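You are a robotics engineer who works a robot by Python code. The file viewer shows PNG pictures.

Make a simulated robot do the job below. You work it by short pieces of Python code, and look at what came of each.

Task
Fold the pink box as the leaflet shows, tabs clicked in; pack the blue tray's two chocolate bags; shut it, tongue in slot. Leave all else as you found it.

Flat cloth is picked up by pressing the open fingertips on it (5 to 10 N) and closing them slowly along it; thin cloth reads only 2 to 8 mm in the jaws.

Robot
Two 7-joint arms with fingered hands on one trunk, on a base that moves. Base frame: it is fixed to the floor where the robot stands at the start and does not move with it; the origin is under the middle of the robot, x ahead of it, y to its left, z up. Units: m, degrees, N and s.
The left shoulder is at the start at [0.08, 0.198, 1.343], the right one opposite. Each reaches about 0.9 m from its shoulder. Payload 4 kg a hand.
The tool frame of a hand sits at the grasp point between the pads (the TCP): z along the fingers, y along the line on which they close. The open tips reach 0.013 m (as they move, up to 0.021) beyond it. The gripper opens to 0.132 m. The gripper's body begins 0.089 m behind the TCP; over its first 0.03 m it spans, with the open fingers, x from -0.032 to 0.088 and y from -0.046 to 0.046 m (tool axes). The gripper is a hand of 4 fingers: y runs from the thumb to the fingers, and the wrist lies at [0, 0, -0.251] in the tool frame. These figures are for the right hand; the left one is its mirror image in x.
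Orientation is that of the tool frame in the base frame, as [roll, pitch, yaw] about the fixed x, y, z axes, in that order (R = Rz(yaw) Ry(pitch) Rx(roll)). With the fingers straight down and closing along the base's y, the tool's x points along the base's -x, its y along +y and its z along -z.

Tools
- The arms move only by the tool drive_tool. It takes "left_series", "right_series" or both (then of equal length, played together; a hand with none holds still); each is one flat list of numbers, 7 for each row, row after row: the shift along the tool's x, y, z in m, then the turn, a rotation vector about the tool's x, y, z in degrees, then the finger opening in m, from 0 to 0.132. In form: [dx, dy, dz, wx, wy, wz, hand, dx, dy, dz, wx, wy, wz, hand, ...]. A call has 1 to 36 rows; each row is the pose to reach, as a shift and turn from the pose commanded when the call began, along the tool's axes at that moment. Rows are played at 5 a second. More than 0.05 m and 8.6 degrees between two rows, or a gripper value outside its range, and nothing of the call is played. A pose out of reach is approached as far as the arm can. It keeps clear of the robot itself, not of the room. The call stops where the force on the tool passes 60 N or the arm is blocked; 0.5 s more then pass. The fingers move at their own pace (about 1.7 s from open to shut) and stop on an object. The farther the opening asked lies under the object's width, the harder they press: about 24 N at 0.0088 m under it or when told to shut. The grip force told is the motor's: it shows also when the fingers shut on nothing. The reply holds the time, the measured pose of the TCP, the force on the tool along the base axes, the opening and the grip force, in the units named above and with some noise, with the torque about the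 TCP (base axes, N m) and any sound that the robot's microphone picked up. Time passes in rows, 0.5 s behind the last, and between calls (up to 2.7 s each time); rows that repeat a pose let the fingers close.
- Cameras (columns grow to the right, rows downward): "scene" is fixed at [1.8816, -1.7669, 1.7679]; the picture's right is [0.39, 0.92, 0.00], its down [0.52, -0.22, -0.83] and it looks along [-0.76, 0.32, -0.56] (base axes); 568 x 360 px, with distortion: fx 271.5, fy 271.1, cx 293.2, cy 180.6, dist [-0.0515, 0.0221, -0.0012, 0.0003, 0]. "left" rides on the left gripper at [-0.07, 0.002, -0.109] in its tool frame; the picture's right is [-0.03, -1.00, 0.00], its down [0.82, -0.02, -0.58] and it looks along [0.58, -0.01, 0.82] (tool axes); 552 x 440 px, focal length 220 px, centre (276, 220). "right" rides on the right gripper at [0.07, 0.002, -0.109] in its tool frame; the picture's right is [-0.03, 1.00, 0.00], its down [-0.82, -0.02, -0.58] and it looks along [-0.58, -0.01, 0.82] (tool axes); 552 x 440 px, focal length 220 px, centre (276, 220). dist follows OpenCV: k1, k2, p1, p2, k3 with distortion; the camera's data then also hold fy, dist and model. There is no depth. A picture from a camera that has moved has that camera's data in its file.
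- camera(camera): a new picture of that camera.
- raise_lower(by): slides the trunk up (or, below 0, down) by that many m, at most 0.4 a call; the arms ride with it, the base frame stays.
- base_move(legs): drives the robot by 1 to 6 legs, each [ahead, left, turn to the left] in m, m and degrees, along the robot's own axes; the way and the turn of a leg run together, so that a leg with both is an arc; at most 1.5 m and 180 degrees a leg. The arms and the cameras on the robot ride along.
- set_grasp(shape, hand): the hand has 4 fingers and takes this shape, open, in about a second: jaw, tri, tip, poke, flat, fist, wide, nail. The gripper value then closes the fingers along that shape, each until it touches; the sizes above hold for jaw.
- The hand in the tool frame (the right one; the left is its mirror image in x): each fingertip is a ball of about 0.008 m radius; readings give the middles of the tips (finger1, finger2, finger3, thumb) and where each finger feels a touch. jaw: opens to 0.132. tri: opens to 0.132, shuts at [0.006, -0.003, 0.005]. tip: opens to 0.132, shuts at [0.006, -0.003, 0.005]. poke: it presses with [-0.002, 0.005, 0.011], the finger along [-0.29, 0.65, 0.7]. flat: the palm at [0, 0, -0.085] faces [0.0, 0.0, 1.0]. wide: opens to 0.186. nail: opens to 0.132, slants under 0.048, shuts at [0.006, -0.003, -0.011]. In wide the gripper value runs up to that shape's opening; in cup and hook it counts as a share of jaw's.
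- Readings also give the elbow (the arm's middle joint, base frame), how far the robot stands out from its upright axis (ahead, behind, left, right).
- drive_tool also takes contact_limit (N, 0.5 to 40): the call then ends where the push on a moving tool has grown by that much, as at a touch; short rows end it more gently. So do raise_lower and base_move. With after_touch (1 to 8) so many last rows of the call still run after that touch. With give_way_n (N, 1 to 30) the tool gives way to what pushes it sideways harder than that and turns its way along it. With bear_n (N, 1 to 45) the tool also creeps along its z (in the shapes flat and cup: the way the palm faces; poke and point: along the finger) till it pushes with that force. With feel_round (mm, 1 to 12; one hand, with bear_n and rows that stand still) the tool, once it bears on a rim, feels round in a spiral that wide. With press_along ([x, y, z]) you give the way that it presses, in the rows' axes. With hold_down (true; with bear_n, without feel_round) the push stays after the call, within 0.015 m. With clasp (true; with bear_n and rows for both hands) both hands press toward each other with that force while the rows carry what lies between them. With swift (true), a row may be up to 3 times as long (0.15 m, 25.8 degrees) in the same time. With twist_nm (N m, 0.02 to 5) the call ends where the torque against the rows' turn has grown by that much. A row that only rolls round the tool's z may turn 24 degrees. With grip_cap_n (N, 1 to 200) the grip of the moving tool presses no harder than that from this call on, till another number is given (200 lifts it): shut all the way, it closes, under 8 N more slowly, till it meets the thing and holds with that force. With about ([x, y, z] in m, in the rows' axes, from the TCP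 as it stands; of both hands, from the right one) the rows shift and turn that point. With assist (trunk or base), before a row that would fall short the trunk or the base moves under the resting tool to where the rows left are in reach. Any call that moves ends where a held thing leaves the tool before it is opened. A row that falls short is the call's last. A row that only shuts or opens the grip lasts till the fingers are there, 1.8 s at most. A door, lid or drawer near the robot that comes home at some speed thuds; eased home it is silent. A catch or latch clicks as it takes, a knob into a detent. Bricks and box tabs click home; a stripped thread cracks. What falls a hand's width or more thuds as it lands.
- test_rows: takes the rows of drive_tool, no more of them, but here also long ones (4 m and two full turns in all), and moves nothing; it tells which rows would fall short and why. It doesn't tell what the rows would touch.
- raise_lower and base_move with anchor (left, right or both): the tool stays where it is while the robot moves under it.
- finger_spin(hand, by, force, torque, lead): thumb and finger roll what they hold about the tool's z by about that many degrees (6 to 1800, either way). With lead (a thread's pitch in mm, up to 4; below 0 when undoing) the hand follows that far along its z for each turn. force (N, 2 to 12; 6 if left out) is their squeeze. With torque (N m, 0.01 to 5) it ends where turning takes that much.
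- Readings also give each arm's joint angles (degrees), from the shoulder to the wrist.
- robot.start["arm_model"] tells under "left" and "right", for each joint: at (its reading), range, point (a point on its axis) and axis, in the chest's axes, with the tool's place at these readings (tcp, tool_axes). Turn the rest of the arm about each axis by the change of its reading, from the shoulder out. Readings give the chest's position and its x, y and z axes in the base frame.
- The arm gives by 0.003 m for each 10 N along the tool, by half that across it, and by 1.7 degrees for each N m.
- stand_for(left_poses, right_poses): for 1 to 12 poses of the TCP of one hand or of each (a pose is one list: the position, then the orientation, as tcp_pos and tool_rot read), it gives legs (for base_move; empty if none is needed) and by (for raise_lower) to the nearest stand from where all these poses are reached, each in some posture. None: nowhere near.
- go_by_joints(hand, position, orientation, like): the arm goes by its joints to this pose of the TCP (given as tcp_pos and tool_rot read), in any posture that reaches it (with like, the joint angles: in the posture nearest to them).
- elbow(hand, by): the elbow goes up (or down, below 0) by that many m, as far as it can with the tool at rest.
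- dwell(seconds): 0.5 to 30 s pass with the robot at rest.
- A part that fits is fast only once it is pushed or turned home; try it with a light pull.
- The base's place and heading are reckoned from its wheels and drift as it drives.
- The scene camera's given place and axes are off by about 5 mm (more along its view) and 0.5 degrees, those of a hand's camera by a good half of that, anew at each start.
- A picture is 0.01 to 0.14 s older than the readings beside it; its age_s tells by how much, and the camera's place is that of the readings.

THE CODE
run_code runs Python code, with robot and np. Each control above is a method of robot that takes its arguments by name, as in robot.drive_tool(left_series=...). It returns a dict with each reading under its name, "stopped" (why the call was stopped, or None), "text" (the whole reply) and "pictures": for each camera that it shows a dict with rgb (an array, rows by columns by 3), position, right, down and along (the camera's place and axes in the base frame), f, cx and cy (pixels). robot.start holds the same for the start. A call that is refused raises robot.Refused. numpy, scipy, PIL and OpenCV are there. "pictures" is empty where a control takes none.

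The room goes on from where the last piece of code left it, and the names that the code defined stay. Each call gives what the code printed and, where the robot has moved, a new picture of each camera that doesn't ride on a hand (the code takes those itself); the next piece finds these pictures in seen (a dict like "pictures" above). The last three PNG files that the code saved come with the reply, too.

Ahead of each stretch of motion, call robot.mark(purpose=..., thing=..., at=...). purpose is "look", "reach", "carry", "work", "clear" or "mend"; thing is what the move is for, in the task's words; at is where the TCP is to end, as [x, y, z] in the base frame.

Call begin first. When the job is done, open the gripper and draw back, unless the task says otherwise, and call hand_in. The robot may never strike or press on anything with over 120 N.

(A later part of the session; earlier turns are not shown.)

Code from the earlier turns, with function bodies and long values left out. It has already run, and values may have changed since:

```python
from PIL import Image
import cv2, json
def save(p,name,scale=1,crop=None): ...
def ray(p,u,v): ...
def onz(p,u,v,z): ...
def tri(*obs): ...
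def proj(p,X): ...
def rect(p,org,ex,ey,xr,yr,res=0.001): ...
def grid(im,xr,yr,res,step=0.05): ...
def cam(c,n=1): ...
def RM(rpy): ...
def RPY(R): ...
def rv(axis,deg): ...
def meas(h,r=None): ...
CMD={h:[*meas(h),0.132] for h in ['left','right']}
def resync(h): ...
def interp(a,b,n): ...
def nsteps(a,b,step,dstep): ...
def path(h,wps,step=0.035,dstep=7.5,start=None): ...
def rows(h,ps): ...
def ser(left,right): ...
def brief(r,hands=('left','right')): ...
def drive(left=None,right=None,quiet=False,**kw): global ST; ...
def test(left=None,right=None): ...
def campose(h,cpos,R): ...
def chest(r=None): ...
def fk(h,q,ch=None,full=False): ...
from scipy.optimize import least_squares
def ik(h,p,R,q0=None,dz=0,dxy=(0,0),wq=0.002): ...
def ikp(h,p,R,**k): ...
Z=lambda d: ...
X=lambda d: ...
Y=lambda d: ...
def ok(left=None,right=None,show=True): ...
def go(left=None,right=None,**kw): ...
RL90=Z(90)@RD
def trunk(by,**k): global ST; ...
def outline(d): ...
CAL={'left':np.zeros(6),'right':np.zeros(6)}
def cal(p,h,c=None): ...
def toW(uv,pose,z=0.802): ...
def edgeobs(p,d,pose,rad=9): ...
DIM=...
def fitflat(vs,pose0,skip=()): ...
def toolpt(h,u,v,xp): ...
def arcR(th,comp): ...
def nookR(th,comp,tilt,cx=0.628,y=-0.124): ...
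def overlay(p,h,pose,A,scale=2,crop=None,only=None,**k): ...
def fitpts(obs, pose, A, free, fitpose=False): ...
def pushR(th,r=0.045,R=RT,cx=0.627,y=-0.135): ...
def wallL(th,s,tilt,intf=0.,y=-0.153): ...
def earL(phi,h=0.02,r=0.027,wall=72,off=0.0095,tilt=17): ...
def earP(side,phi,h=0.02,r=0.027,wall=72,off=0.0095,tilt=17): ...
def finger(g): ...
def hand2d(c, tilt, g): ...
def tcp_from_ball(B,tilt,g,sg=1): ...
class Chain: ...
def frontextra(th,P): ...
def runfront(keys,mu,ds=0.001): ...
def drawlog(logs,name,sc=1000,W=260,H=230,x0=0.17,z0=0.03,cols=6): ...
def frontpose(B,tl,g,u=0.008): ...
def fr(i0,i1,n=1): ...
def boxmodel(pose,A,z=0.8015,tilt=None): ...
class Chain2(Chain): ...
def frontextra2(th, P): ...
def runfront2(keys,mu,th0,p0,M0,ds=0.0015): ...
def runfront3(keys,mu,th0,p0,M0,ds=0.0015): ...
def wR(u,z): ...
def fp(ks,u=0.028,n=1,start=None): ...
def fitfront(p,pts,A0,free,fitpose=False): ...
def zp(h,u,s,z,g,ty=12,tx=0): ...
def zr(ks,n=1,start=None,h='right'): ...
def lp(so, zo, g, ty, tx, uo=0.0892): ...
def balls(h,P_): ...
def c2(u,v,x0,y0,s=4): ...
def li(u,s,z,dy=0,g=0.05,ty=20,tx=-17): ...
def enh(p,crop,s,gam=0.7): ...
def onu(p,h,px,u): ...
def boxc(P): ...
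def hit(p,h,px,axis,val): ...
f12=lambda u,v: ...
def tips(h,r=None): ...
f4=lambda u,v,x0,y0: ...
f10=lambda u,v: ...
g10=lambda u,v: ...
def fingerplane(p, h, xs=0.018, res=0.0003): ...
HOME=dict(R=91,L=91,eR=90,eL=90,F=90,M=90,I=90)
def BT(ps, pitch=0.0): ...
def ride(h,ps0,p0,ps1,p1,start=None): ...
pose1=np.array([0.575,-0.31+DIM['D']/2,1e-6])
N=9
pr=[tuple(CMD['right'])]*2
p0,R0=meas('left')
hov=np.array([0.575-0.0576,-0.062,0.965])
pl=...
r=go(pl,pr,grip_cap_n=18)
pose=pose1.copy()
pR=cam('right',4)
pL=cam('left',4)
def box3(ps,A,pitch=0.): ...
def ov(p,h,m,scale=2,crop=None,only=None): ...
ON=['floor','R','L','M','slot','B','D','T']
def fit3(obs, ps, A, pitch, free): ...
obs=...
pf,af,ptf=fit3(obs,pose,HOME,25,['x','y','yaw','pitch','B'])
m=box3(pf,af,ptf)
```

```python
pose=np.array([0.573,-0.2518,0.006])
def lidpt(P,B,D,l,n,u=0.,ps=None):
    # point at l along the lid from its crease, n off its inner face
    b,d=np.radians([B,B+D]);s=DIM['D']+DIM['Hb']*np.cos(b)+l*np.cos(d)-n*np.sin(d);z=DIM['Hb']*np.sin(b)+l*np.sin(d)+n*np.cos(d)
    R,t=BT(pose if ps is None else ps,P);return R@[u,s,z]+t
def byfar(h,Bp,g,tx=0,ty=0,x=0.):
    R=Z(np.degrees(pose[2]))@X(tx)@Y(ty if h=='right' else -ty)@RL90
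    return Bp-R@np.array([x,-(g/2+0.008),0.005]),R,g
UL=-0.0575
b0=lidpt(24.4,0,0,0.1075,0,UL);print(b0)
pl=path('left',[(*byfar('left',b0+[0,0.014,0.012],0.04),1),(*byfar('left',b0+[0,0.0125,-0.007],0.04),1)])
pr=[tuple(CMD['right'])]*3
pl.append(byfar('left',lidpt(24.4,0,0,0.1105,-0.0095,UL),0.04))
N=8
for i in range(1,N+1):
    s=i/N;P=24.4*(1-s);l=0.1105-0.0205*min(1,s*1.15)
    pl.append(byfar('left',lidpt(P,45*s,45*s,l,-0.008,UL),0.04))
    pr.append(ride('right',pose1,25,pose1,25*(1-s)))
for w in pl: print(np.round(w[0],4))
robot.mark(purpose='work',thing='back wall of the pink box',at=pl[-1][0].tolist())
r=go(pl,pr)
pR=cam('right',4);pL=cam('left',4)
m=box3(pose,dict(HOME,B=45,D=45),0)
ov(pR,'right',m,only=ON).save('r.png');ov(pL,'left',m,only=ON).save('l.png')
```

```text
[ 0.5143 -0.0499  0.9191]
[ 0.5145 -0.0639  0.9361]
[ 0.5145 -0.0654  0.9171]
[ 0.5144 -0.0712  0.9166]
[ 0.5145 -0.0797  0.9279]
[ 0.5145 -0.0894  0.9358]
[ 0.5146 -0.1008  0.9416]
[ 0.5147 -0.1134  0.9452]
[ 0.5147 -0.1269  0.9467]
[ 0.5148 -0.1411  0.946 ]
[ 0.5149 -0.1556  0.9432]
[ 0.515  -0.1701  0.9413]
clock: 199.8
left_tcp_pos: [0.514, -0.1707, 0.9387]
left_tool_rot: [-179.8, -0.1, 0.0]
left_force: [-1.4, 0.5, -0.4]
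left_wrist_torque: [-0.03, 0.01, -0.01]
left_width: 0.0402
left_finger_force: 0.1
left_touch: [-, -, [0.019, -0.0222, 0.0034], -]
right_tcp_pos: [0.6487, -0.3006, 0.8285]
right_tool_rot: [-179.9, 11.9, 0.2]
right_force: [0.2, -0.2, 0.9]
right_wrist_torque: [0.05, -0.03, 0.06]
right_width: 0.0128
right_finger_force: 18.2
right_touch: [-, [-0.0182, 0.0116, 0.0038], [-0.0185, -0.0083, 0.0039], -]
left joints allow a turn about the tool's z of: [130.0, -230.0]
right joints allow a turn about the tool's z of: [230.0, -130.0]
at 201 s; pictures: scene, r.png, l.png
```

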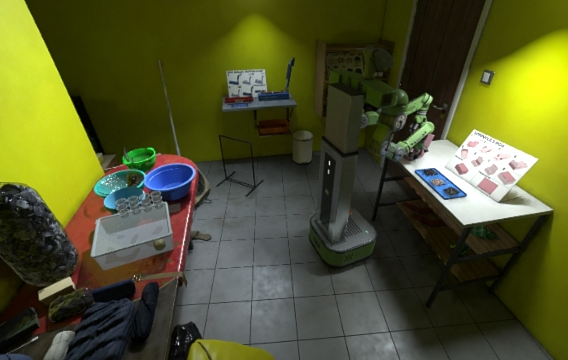

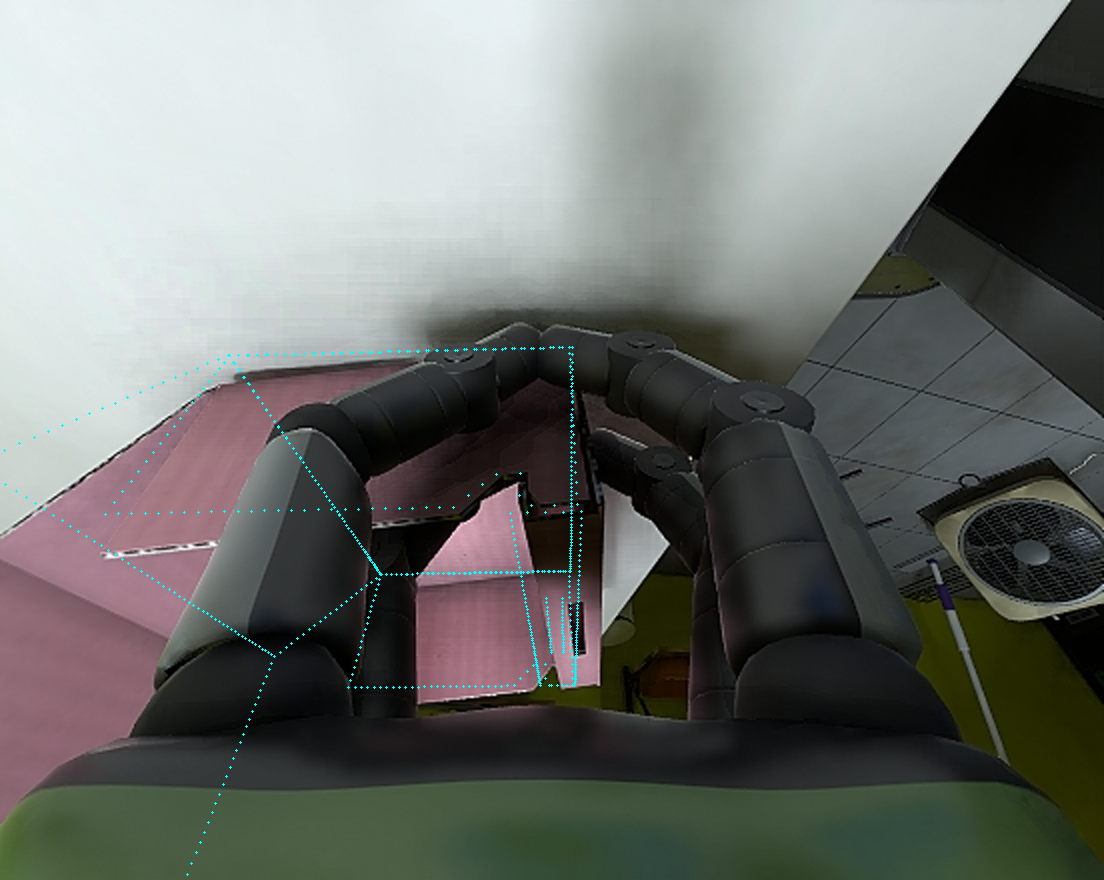

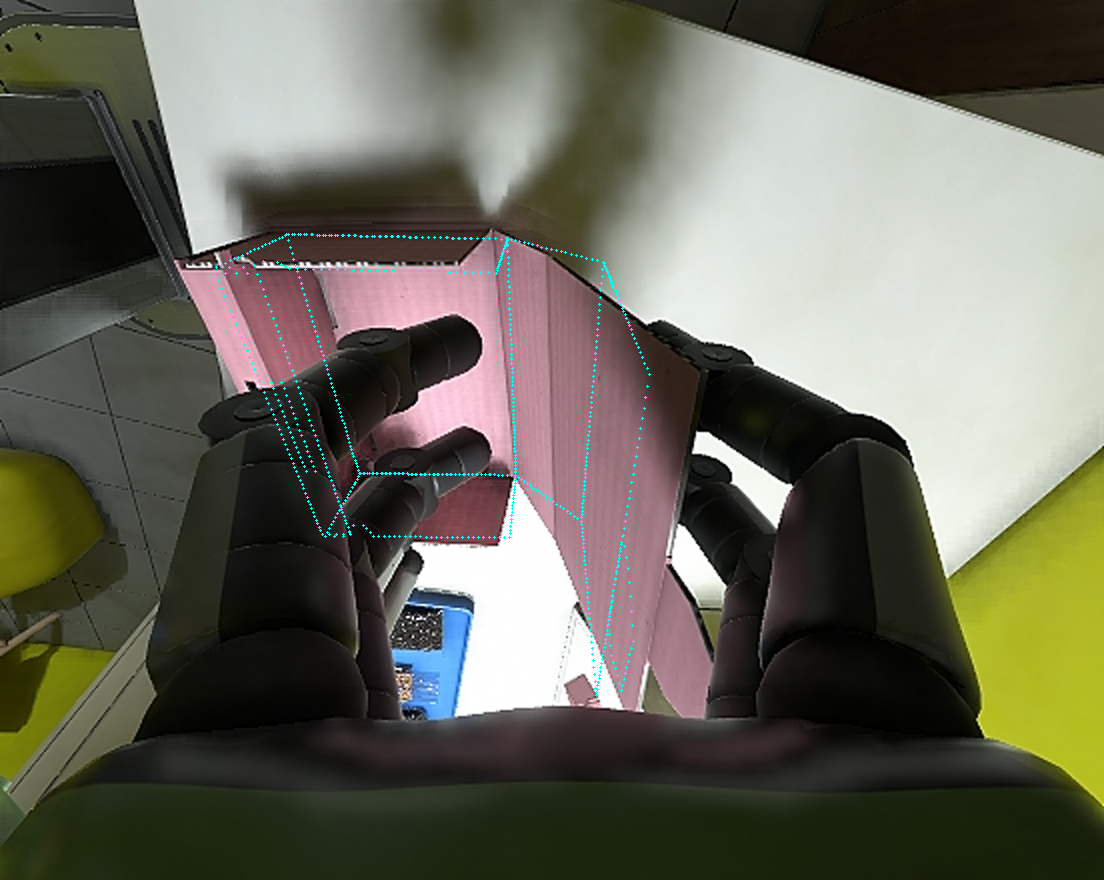

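```python
obs=[(pL,'left',n,i,u,v) for n,i,u,v in [('B',0,492,230),('D',0,548,258),('D',3,704,372),('floor',2,513,477),('T',0,668,562),('L',1,460,263),('F',3,178,261),('R',1,497,545)]]
obs+=[(pR,'right',n,i,u,v) for n,i,u,v in [('B',1,235,378),('R',1,104,556),('M',3,562,687),('F',2,598,506)]]
pf,af,ptf=fit3(obs,pose,dict(HOME,B=55,D=10),5,['x','y','yaw','pitch','B','D','L','R'])
m=box3(pf,af,ptf);print(np.round(m['D'],4))
ov(pL,'left',m,only=ON).save('l.png');ov(pR,'right',m,only=ON).save('r.png')
print(balls('left',(*meas('left'),0.04)))
```

```text
[ 0.5696 -0.2553  0.0494] pitch 4.3 {'B': 59.2, 'D': 9.7, 'L': 91.0, 'R': 87.7} res [[-0.9, -0.6], [-0.2, -1.6], [0.3, 1.2], [0.3, -0.4], [-0.3, -0.7], [0.8, -0.1], [1.5, 0.5], [1.4, 0.2], [-4.0, 3.7], [2.3, -3.2], [0.8, 0.5], [1.8, -0.7]]
[[ 0.4855 -0.1746  0.867 ]
 [ 0.6454 -0.1667  0.867 ]
 [ 0.6439 -0.1358  0.9699]
 [ 0.4839 -0.1437  0.9699]]
{'x_front': array([-0.0407,  0.1101,  0.1326]), 'nx_front': array([-0.0767,  0.1103,  0.1326]), 'x_far': array([-0.0403,  0.1661,  0.1328]), 'nx_far': array([-0.0763,  0.1663,  0.1328])}
at 201 s; pictures: l.png, r.png
```

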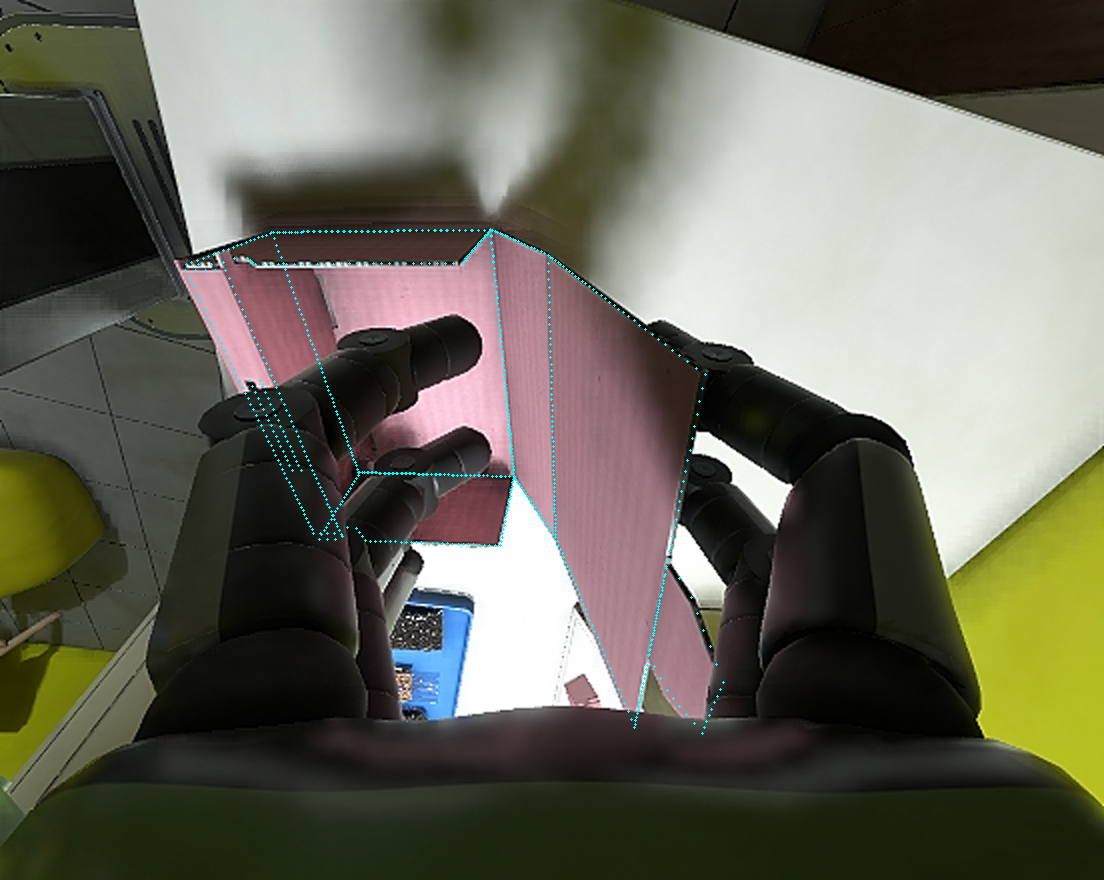

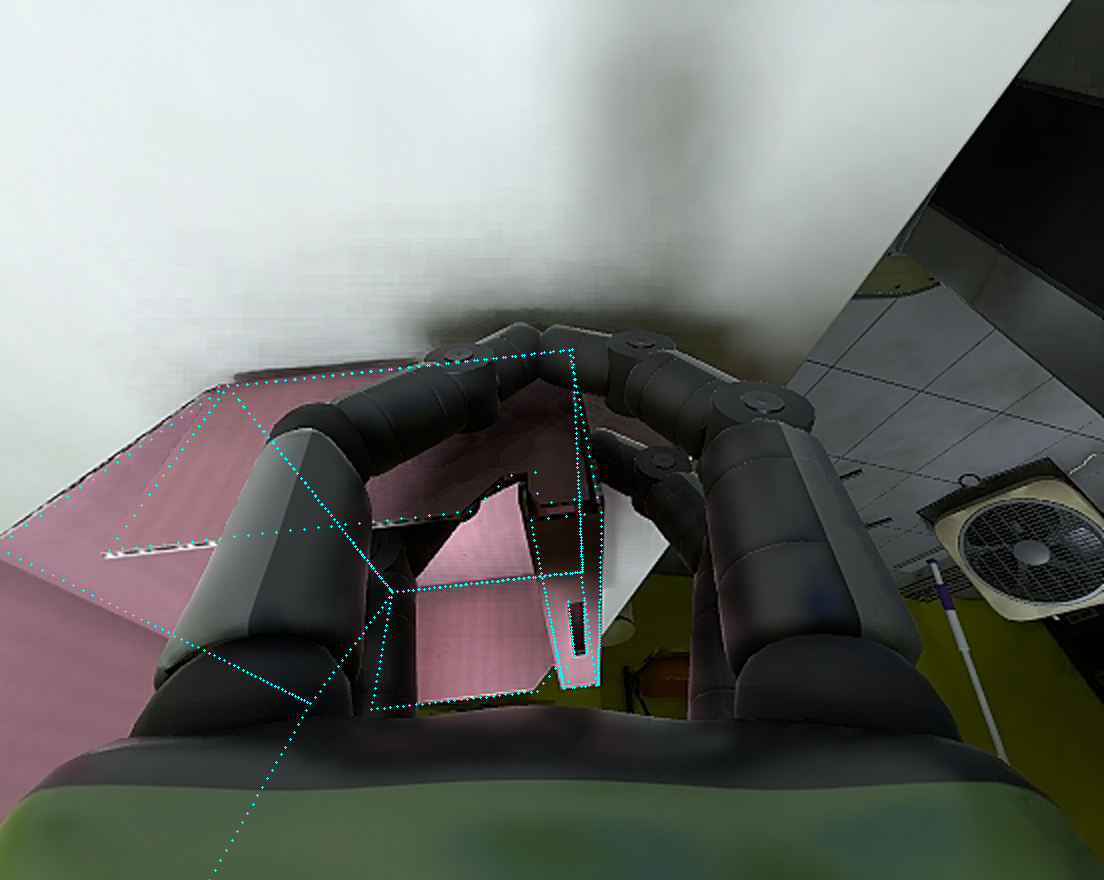

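```python
pose=pf.copy();AN=dict(af);PT=ptf
resync('left')
def bc(P,ps=None,pt=0.):
    R,t=BT(pose if ps is None else ps,pt);return R.T@(np.array(P)-t)
p0,R0=meas('left');far=p0+R0@[0,-0.028,0.005]
print(bc(far),bc(lidpt(PT,AN['B'],AN['D'],0.07,-0.008,-0.05)))
UL=float(bc(far)[0])-0.002
def bymid(h,Bp,g,tx=0,ty=0):
    R=Z(np.degrees(pose[2]))@X(tx)@Y(ty if h=='right' else -ty)@RL90
    return Bp-R@np.array([0,0,0.004]),R,g
tg=bymid('left',lidpt(PT-0.7,AN['B'],AN['D'],0.074,0,UL),0.0,-5)
print(tg[0]-p0)
pl=path('left',[(*tg,3)])+[tg]*2
robot.mark(purpose='reach',thing='lid of the pink box',at=tg[0].tolist())
r=go(left=pl,grip_cap_n=14)
print(r['left_fingertips'])
pR=cam('right',4);pL=cam('left',4)
m=box3(pose,AN,PT)
ov(pR,'right',m,only=ON).save('r.png');ov(pL,'left',m,only=ON).save('l.png')
```

```text
[-0.05    0.172   0.1328] [-0.05    0.1694  0.1307]
[-0.0016  0.0208  0.0011]
clock: 203.0
left_tcp_pos: [0.5139, -0.1511, 0.9398]
left_tool_rot: [175.0, 0.2, 3.2]
left_force: [-0.6, -0.5, 0.0]
left_mean force: [0.29, 0.33, -0.29]
left_wrist_torque: [0.0, -0.01, 0.0]
left_width: 0.0152
left_finger_force: 14.1
left_touch: [[-0.018, -0.0008, 0.0022], [0.019, 0.0005, 0.0018], [0.018, -0.0033, 0.0], [-0.0175, -0.003, 0.0006]]
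right_tcp_pos: [0.6488, -0.3007, 0.8283]
right_tool_rot: [-179.8, 11.9, 0.1]
right_force: [0.6, 0.3, 0.4]
right_mean force: [0.0, -0.24, 0.09]
right_wrist_torque: [0.09, 0.0, 0.09]
right_width: 0.0128
right_finger_force: 18.5
right_touch: [-, [-0.0187, 0.0116, 0.0043], [-0.0174, -0.0076, 0.0046], -]
left joints allow a turn about the tool's z of: [130.0, -220.0]
[[-0.0176, 0.005, 0.0004], [0.018, 0.0049, 0.0006], [0.0172, -0.0078, 0.0013], [-0.0182, -0.0089, 0.0021]]
at 204 s; pictures: scene, r.png, l.png
```

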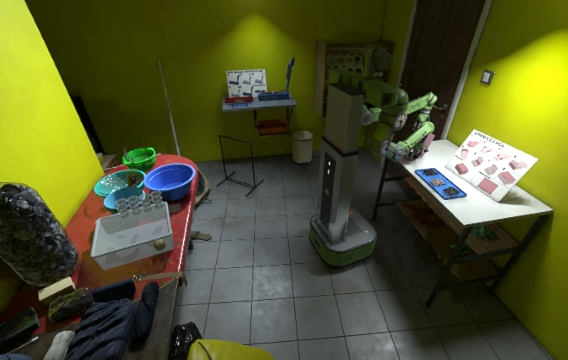

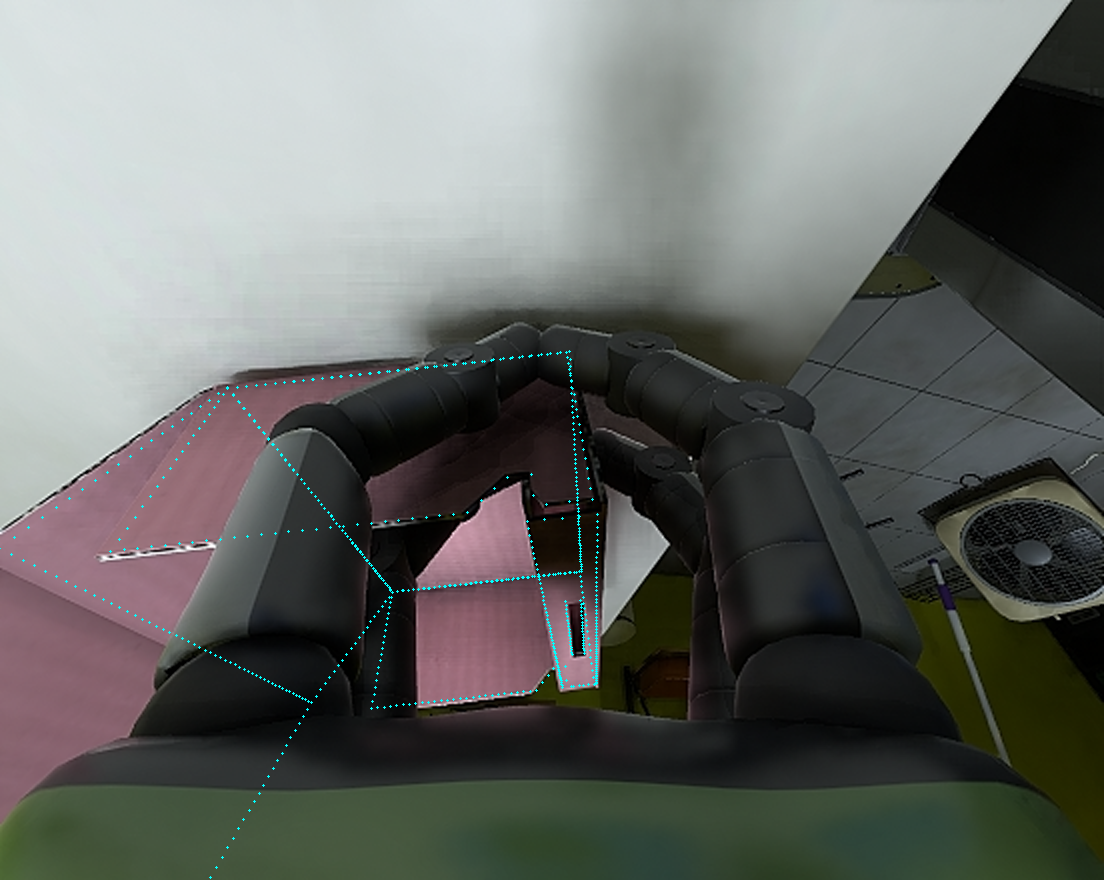

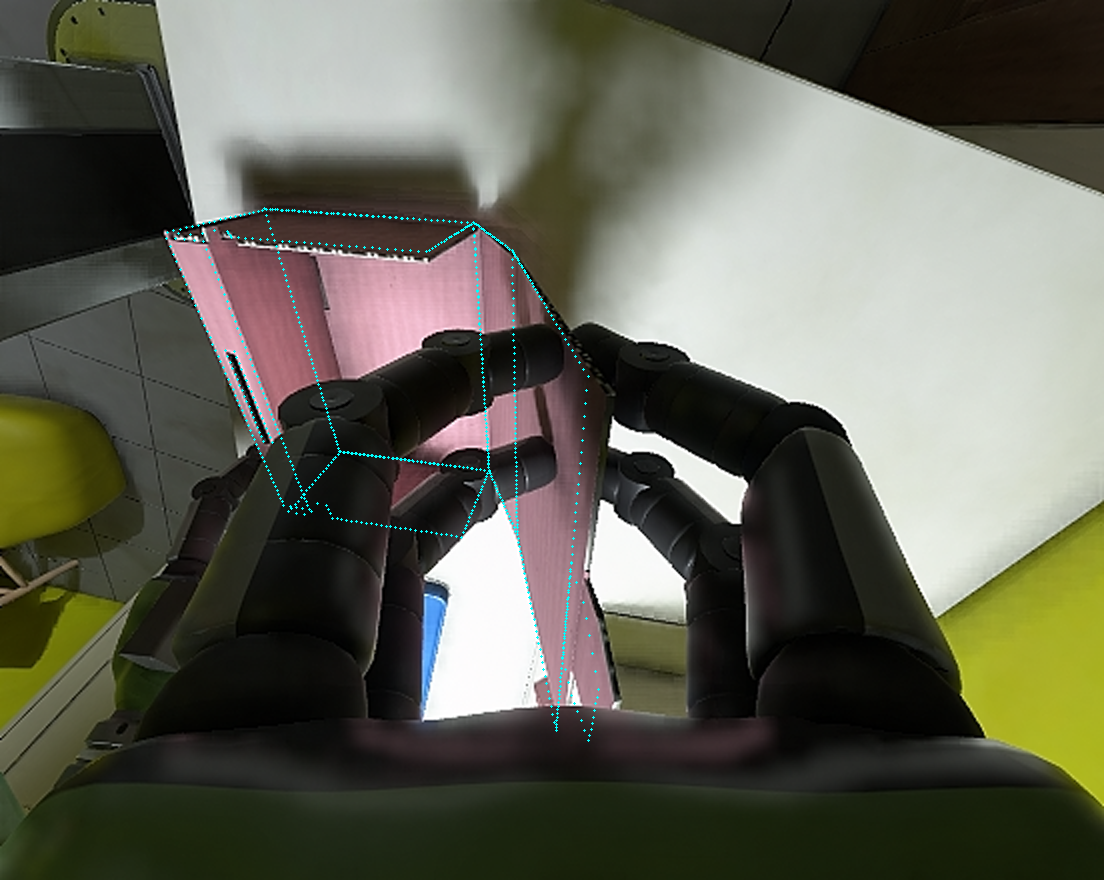

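```python
obs=[(pL,'left',n,i,u,v) for n,i,u,v in [('B',0,475,226),('D',0,515,256),('D',3,612,394),('T',0,586,577),('L',1,427,259),('F',3,165,233),('floor',0,266,209)]]
obs+=[(pR,'right',n,i,u,v) for n,i,u,v in [('R',1,100,560),('M',3,562,688),('F',2,598,506)]]
pf,af,ptf=fit3(obs,pose,AN,PT,['x','y','yaw','pitch','B','D'])
pose=pf.copy();AN=dict(af);PT=ptf
resync('left');p0,R0=meas('left');pin=p0+R0@[0,-0.0017,0.001]
c=lidpt(PT,AN['B'],AN['D'],0,0,0);Rb,tb=BT(pose,PT);d=np.radians(AN['B']+AN['D'])
rel=Rb.T@(pin-c);LP=rel[1]*np.cos(d)+rel[2]*np.sin(d);NP=-rel[1]*np.sin(d)+rel[2]*np.cos(d);UL=rel[0];print(LP,NP,UL)
def lpose(P,B,D,tx,l=None,g=0.0):
    R=Z(np.degrees(pose[2]))@X(tx)@RL90
    return lidpt(P,B,D,LP if l is None else l,NP,UL)-R@[0,-0.0017,0.001],R,g
print(lpose(PT,AN['B'],AN['D'],-5)[0]-p0)
ks=[(3,61,14,-4),(1,63,22,-2),(0,60,31,0),(0,54,40,2),(0,44,51,3),(0,32,62,2),(0,20,72,1),(0,8,82,0)]
pl=[lpose(*k) for k in ks]
for w in pl: print(np.round(w[0],4))
robot.mark(purpose='work',thing='lid of the pink box',at=pl[-1][0].tolist())
r=go(left=pl+[pl[-1]])
pR=cam('right',4);pL=cam('left',4)
m=box3(pose,dict(AN,B=8,D=82),0)
ov(pR,'right',m,only=ON).save('r.png');ov(pL,'left',m,only=ON).save('l.png')
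```

```text
[ 0.5706 -0.2535  0.0412] pitch 5.9 {'B': 58.1, 'D': 7.4} res [[0.5, 0.2], [-0.1, 0.7], [-0.2, -0.6], [0.1, -0.2], [-0.9, -0.8], [-0.0, -1.1], [1.5, 0.5], [-0.2, -0.3], [-0.6, -0.3], [0.6, -0.9]]
0.07186371008761815 0.0006087487090002917 -0.052484036130012644
[-0. -0.  0.]
[ 0.5142 -0.1585  0.936 ]
[ 0.5146 -0.1683  0.9333]
[ 0.5147 -0.1706  0.9293]
[ 0.5146 -0.1688  0.9254]
[ 0.5143 -0.1616  0.9179]
[ 0.5139 -0.1521  0.9075]
[ 0.5136 -0.1437  0.8957]
[ 0.5133 -0.138   0.8828]
clock: 207.3
left_tcp_pos: [0.5129, -0.1385, 0.8836]
left_tool_rot: [-179.8, -0.2, 2.5]
left_force: [-0.6, 1.6, 1.6]
left_wrist_torque: [-0.01, -0.02, 0.03]
left_width: 0.0152
left_finger_force: 14.4
left_touch: [[-0.0171, -0.0009, 0.0002], [0.0181, -0.0001, 0.0001], [0.0178, -0.002, 0.0016], [-0.0179, -0.0029, 0.0018]]
right_tcp_pos: [0.6488, -0.3011, 0.8284]
right_tool_rot: [-180.0, 11.9, 0.1]
right_force: [-0.5, -1.6, 0.3]
right_wrist_torque: [-0.04, 0.0, 0.05]
right_width: 0.0128
right_finger_force: 18.2
right_touch: [-, [-0.0187, 0.01, 0.005], [-0.0191, -0.0083, 0.0038], -]
left joints allow a turn about the tool's z of: [140.0, -230.0]
at 209 s; pictures: scene, r.png, l.png
```

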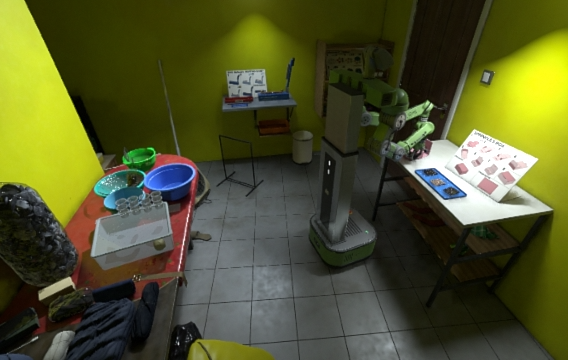

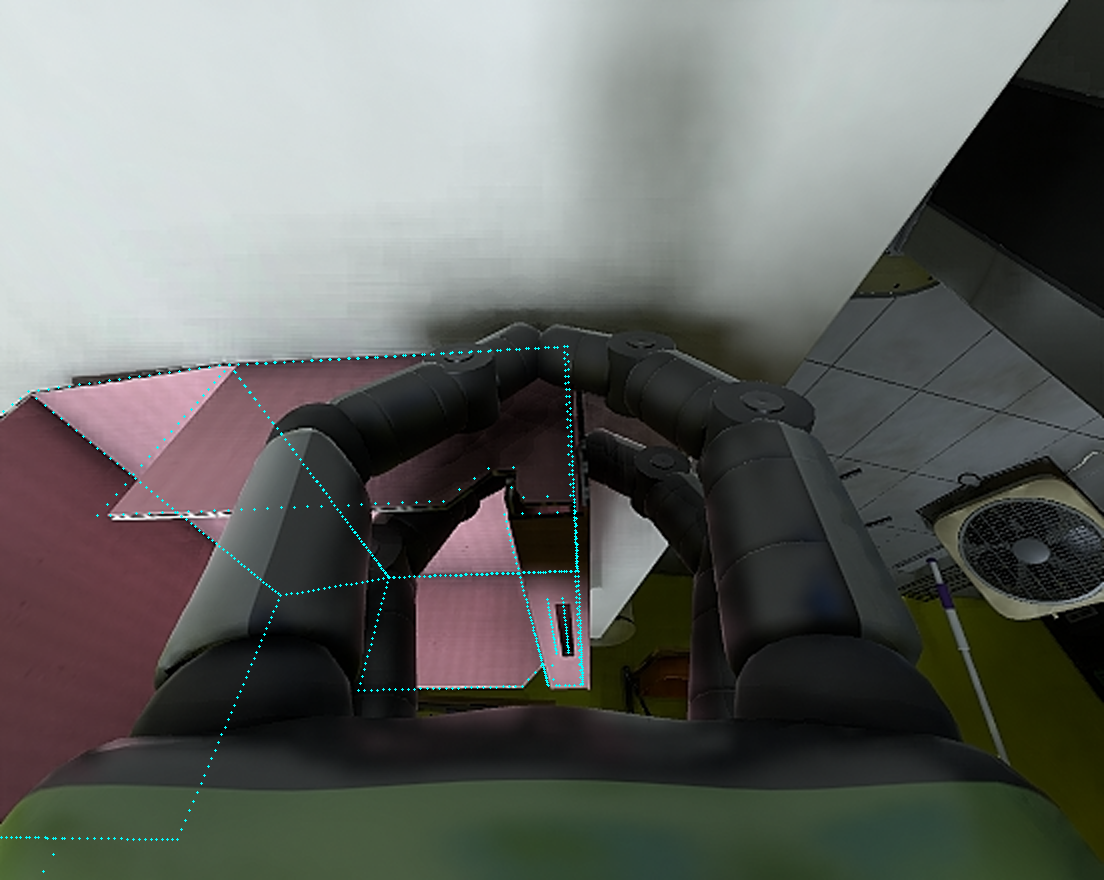

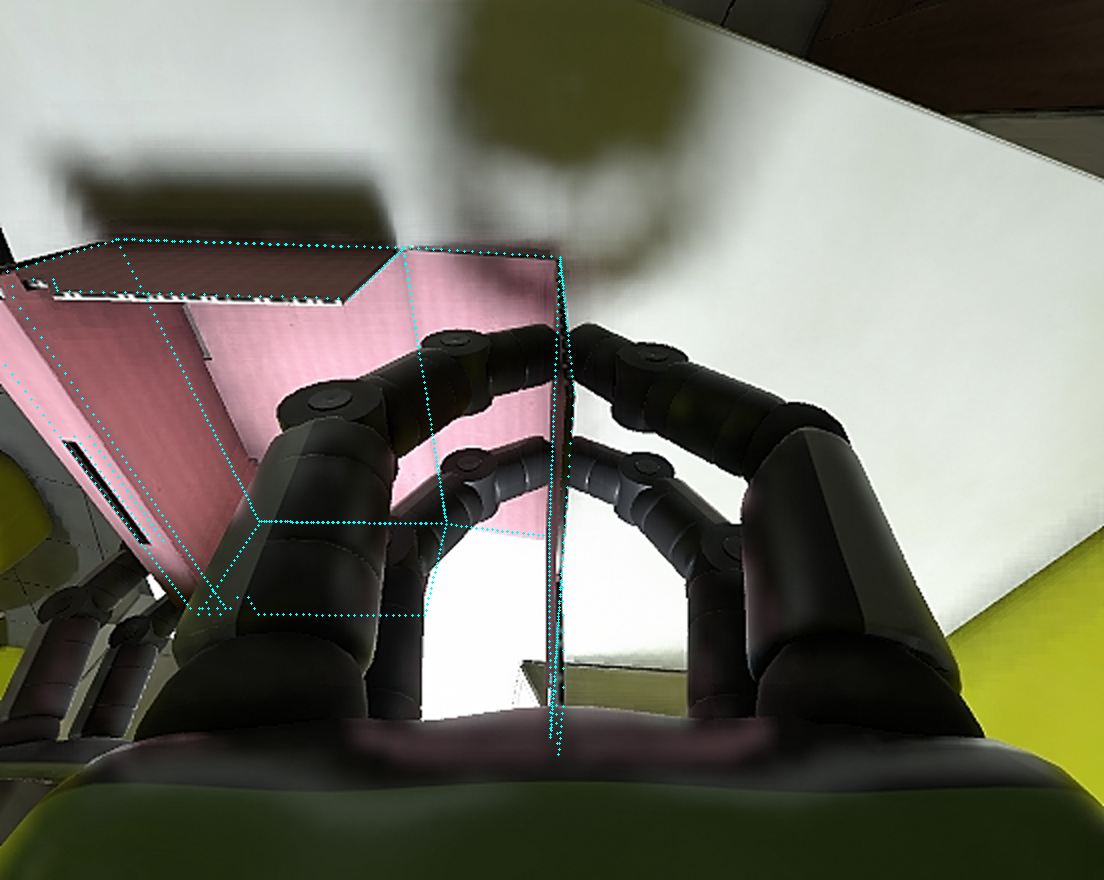

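```python
def byin(h,Bp,g,tx=0,ty=0):
    # place the inner far fingertip
    return byfar(h,Bp,g,tx,ty,x=-0.018 if h=='right' else 0.018)
def bw(u,s,z,ps=None):
    R,t=BT(pose if ps is None else ps,0);return R@[u,s,z]+t
p,R,g=CMD['left'];tl=(p+[0,0.0006,-0.0105],R,0.0)
pl=path('left',[(*tl,2)])
p,R,g=CMD['right']
SC,ZC=DIM['D']+DIM['Hb'],DIM['Ld']
ws=[(p,R,g,2),(p+[0.001,0,0],R,0.034,2),(p+[0.001,0,0.03],R,0.036,1),(p+[0,0.002,0.06],R,0.045,1),
    (*byin('right',bw(0.03,0.11,0.135),0.08,0,16),2),(*byin('right',bw(0.008,SC-0.015,0.160),0.10,0,20),2),(*byin('right',bw(0.005,SC+0.014,0.157),0.10,0,20),1),(*byin('right',bw(0.005,SC+0.018,0.132),0.10,0,20),1)]
pr=path('right',ws)
def tpath(sc,zc,lid,Ts,rho=0.020,u=0.005,g=0.10):
    out=[]
    for T in Ts:
        a_=np.radians(lid+T);off=0.008+0.001*np.clip((T-60)/40,0,1)
        out.append(byin('right',bw(u,sc+rho*np.cos(a_)+off*np.sin(a_),zc+rho*np.sin(a_)-off*np.cos(a_)),g,0,20))
    return out
test(pl,pr+tpath(SC,ZC,90,range(0,150,20)))
```

```text
every row is in reach
left fingertips at the last pose, as now bent (base frame): [[0.495, -0.142, 0.873], [0.531, -0.141, 0.872], [0.53, -0.128, 0.873], [0.494, -0.129, 0.871]]
right fingertips at the last pose, as now bent (base frame): [[0.611, -0.212, 0.892], [0.576, -0.226, 0.901], [0.575, -0.198, 0.901], [0.61, -0.202, 0.89]]
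at 211 s; pictures: scene
```

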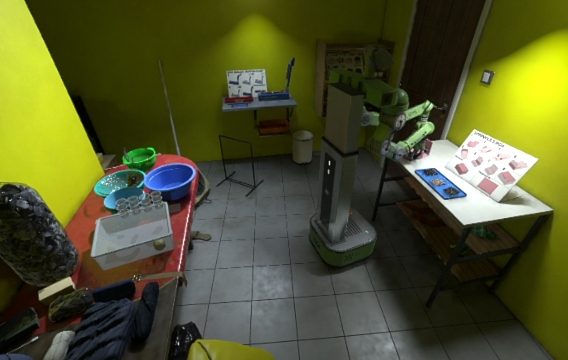

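```python
robot.mark(purpose='reach',thing='tongue of the pink box',at=pr[-1][0].tolist())
r=go(pl,pr)
print(meas('right')[0]-pr[-1][0])
pR=cam('right',4);pL=cam('left',4)
m=box3(pose,dict(AN,B=0,D=90),0)
ov(pR,'right',m,only=ON).save('r.png');ov(pL,'left',m,only=ON).save('l.png')
```

```text
clock: 214.7
left_tcp_pos: [0.5127, -0.1369, 0.8736]
left_tool_rot: [-179.8, -0.3, 2.4]
left_force: [0.3, 0.7, 1.4]
left_wrist_torque: [-0.02, -0.04, 0.02]
left_width: 0.0151
left_finger_force: 13.5
left_touch: [[-0.0185, -0.0015, 0.0005], [0.0176, 0.0001, 0.0013], [0.0178, -0.0028, 0.0001], [-0.0177, -0.0031, 0.0013]]
right_tcp_pos: [0.5912, -0.1718, 0.9308]
right_tool_rot: [-179.9, 19.9, 2.6]
right_force: [-1.2, -0.4, -0.3]
right_wrist_torque: [0.04, 0.01, 0.02]
right_width: 0.0983
right_finger_force: 0.0
left joints allow a turn about the tool's z of: [140.0, -220.0]
right joints allow a turn about the tool's z of: [220.0, -140.0]
[ 0.0003  0.0001 -0.0007]
at 215 s; pictures: scene, r.png, l.png
```

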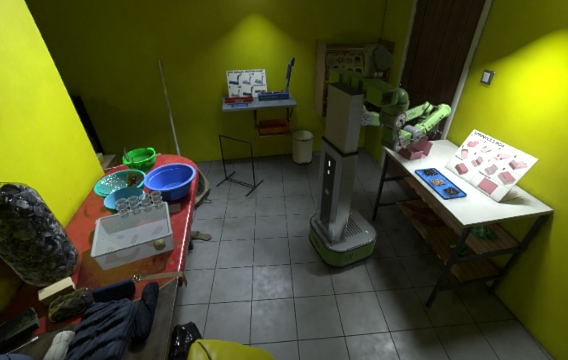

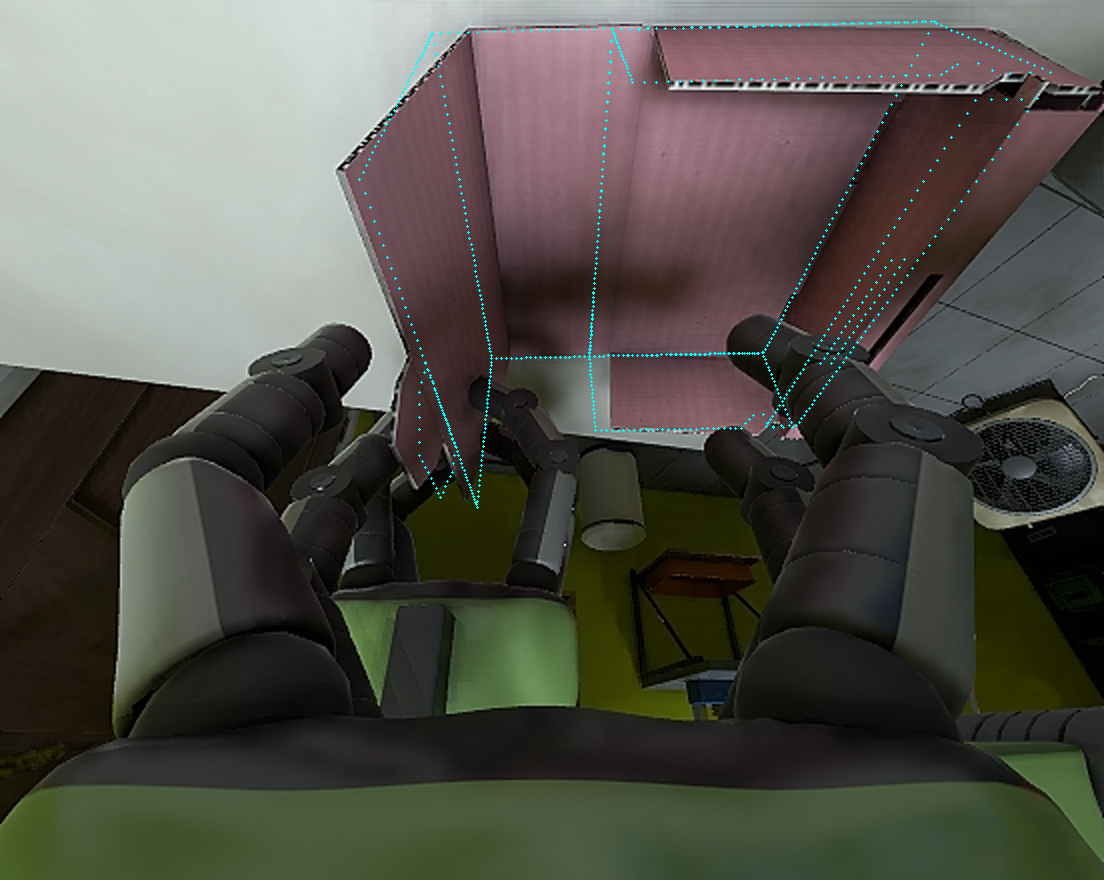

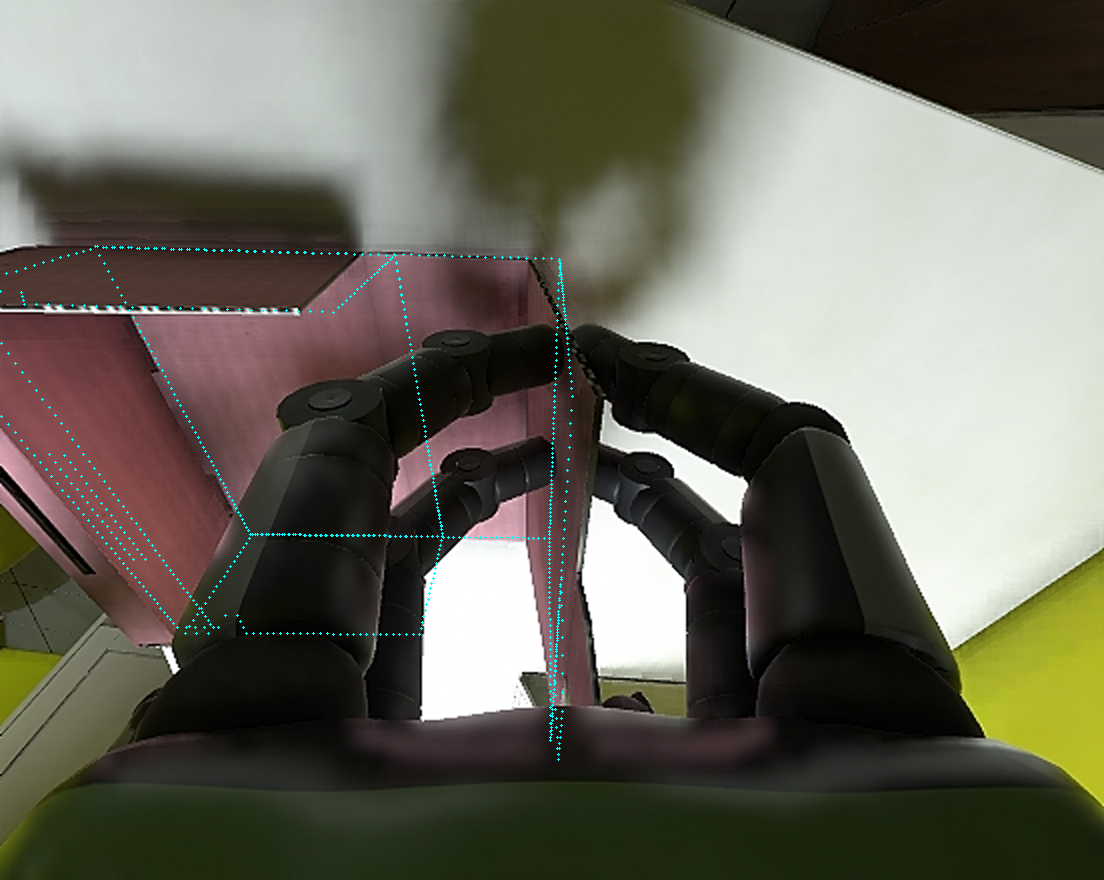

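```python
obs=[(pL,'left',n,i,u,v) for n,i,u,v in [('B',0,360,255),('D',0,528,259),('D',3,602,400),('T',0,582,580),('L',1,300,313)]]
obs+=[(pR,'right',n,i,u,v) for n,i,u,v in [('D',1,470,30),('D',2,342,168),('B',1,653,28),('R',1,669,88),('T',1,408,355),('L',1,612,430),('R',2,985,93)]]
pf,af,ptf=fit3(obs,pose,dict(AN,B=1,D=81,P=5,R=90,L=90),0,['x','y','yaw','P','B','D','R','L'])
m=box3(pf,af,0);print(np.round(m['D'],4),np.round(m['T'],4))
ov(pR,'right',m,only=ON).save('r.png');ov(pL,'left',m,only=ON).save('l.png')
```

```text
[ 0.5708 -0.2671  0.0289] pitch 0.0 {'P': 3.4, 'B': 0.2, 'D': 79.8, 'R': 89.5, 'L': 91.1} res [[0.9, -0.5], [-0.5, 0.9], [0.2, -0.5], [-0.9, -1.1], [0.7, -0.3], [1.1, -1.1], [-1.3, 0.7], [0.1, -1.1], [1.0, 0.2], [1.0, 1.2], [-0.6, -0.3], [-0.6, -0.4]]
[[ 0.4873 -0.1487  0.8012]
 [ 0.6474 -0.1441  0.8012]
 [ 0.6468 -0.1254  0.9071]
 [ 0.4867 -0.13    0.9071]] [[ 0.5428 -0.1284  0.9071]
 [ 0.5908 -0.127   0.9071]
 [ 0.5907 -0.1249  0.9189]
 [ 0.5806 -0.1224  0.9352]
 [ 0.5526 -0.1232  0.9352]
 [ 0.5427 -0.1263  0.9189]]
at 215 s; pictures: r.png, l.png
```

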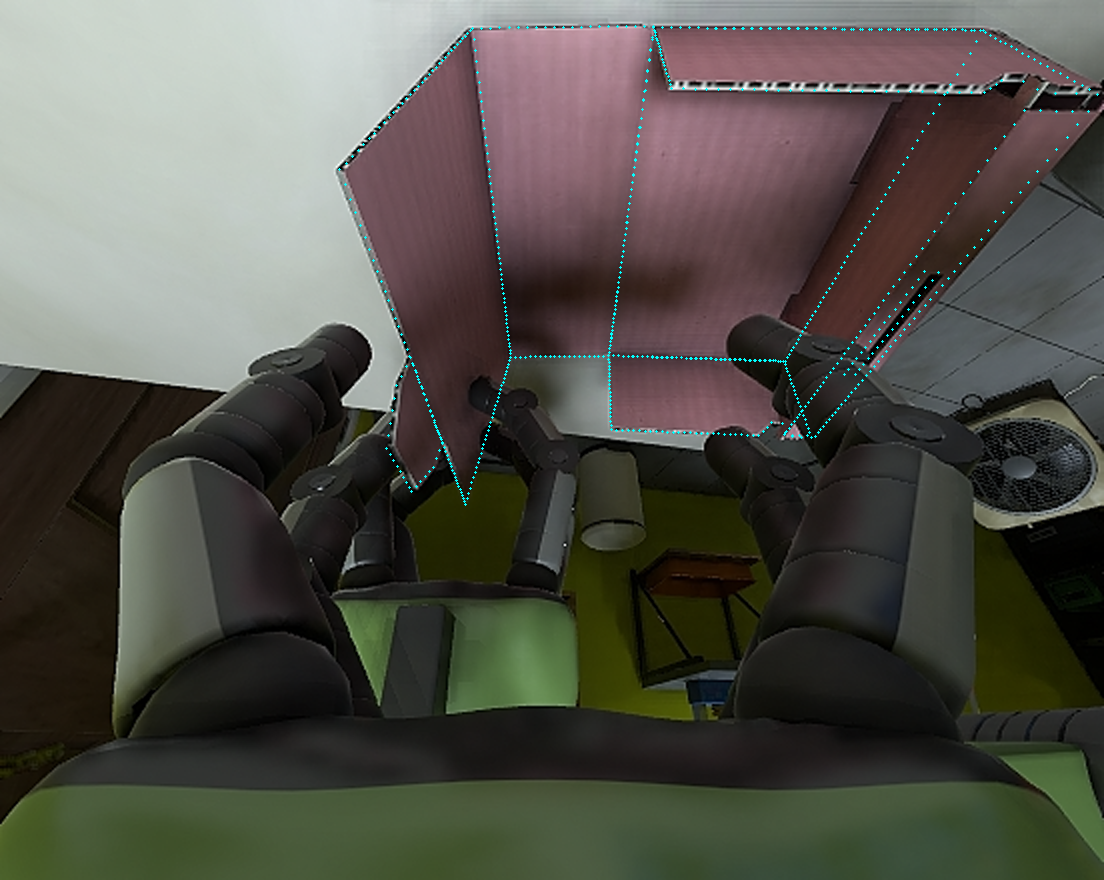

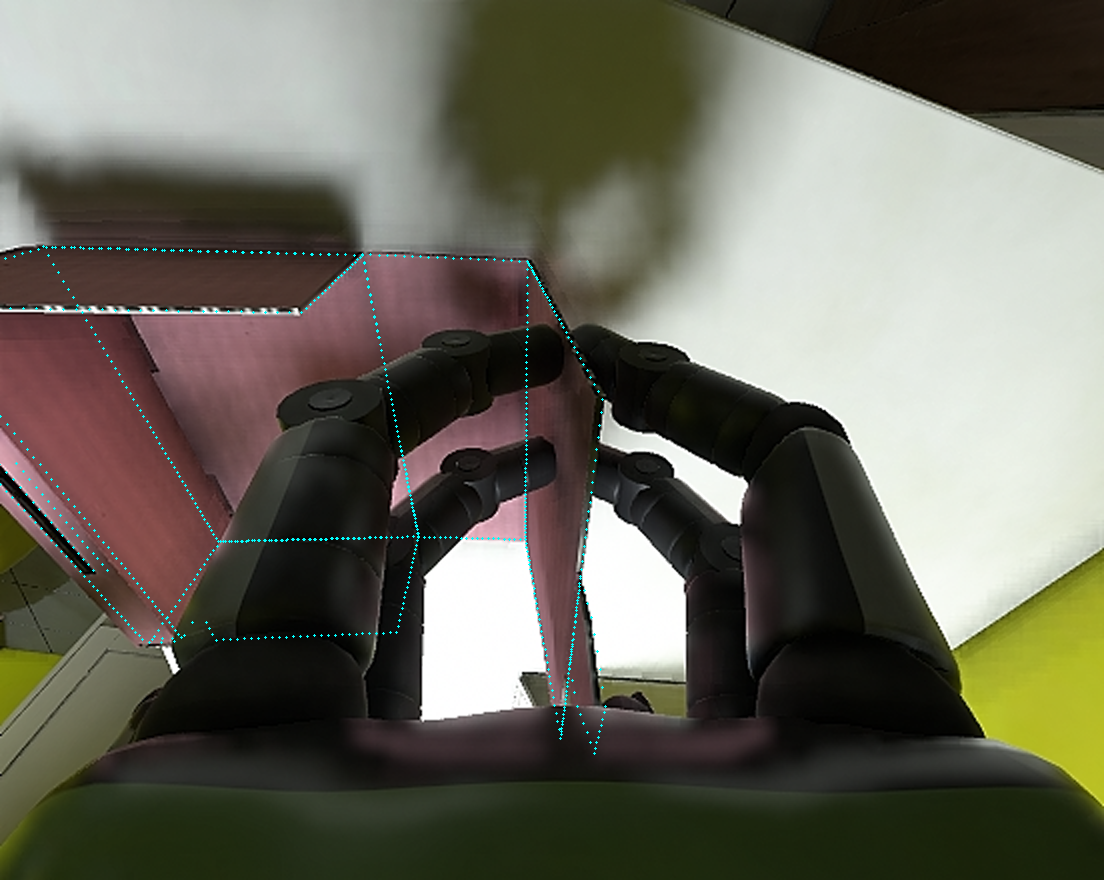

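```python
pose=pf.copy();AN=dict(af)
c=bc(m['D'][2:4].mean(0));print(c)
p,R,g=CMD['left'];pl=[(p+[0,0,-0.0014],R,0.0)]
pr=tpath(c[1],c[2],80,[5,25,45,65,85,105,122,136,144,144],u=0.004)
robot.mark(purpose='work',thing='tongue of the pink box',at=pr[-1][0].tolist())
r=go(pl,pr)
pR=cam('right',4);pL=cam('left',4)
m=box3(pose,dict(AN,T=141),0)
ov(pR,'right',m,only=ON).save('r.png');ov(pL,'left',m,only=ON).save('l.png')
```

```text
[-0.      0.1962  0.1061]
resync right
clock: 217.2
left_tcp_pos: [0.5129, -0.1368, 0.8717]
left_tool_rot: [-179.8, -0.3, 2.4]
left_force: [1.9, -0.6, 0.3]
left_wrist_torque: [0.03, -0.05, 0.0]
left_width: 0.0148
left_finger_force: 13.9
left_touch: [[-0.0184, -0.0009, 0.0008], [0.0193, -0.0001, 0.0018], [0.0178, -0.0021, 0.0009], [-0.0178, -0.0032, 0.0008]]
right_tcp_pos: [0.5923, -0.201, 0.9161]
right_tool_rot: [-174.9, 19.4, 3.6]
right_force: [-1.2, 4.5, 28.8]
right_wrist_torque: [2.04, -0.4, 0.13]
right_width: 0.0998
right_finger_force: 0.1
right_touch: [-, -, [-0.016, -0.0525, 0.0112], [0.022, -0.0707, 0.0108]]
left joints allow a turn about the tool's z of: [140.0, -220.0]
right joints allow a turn about the tool's z of: [220.0, -140.0]
at 219 s; pictures: scene, r.png, l.png
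```

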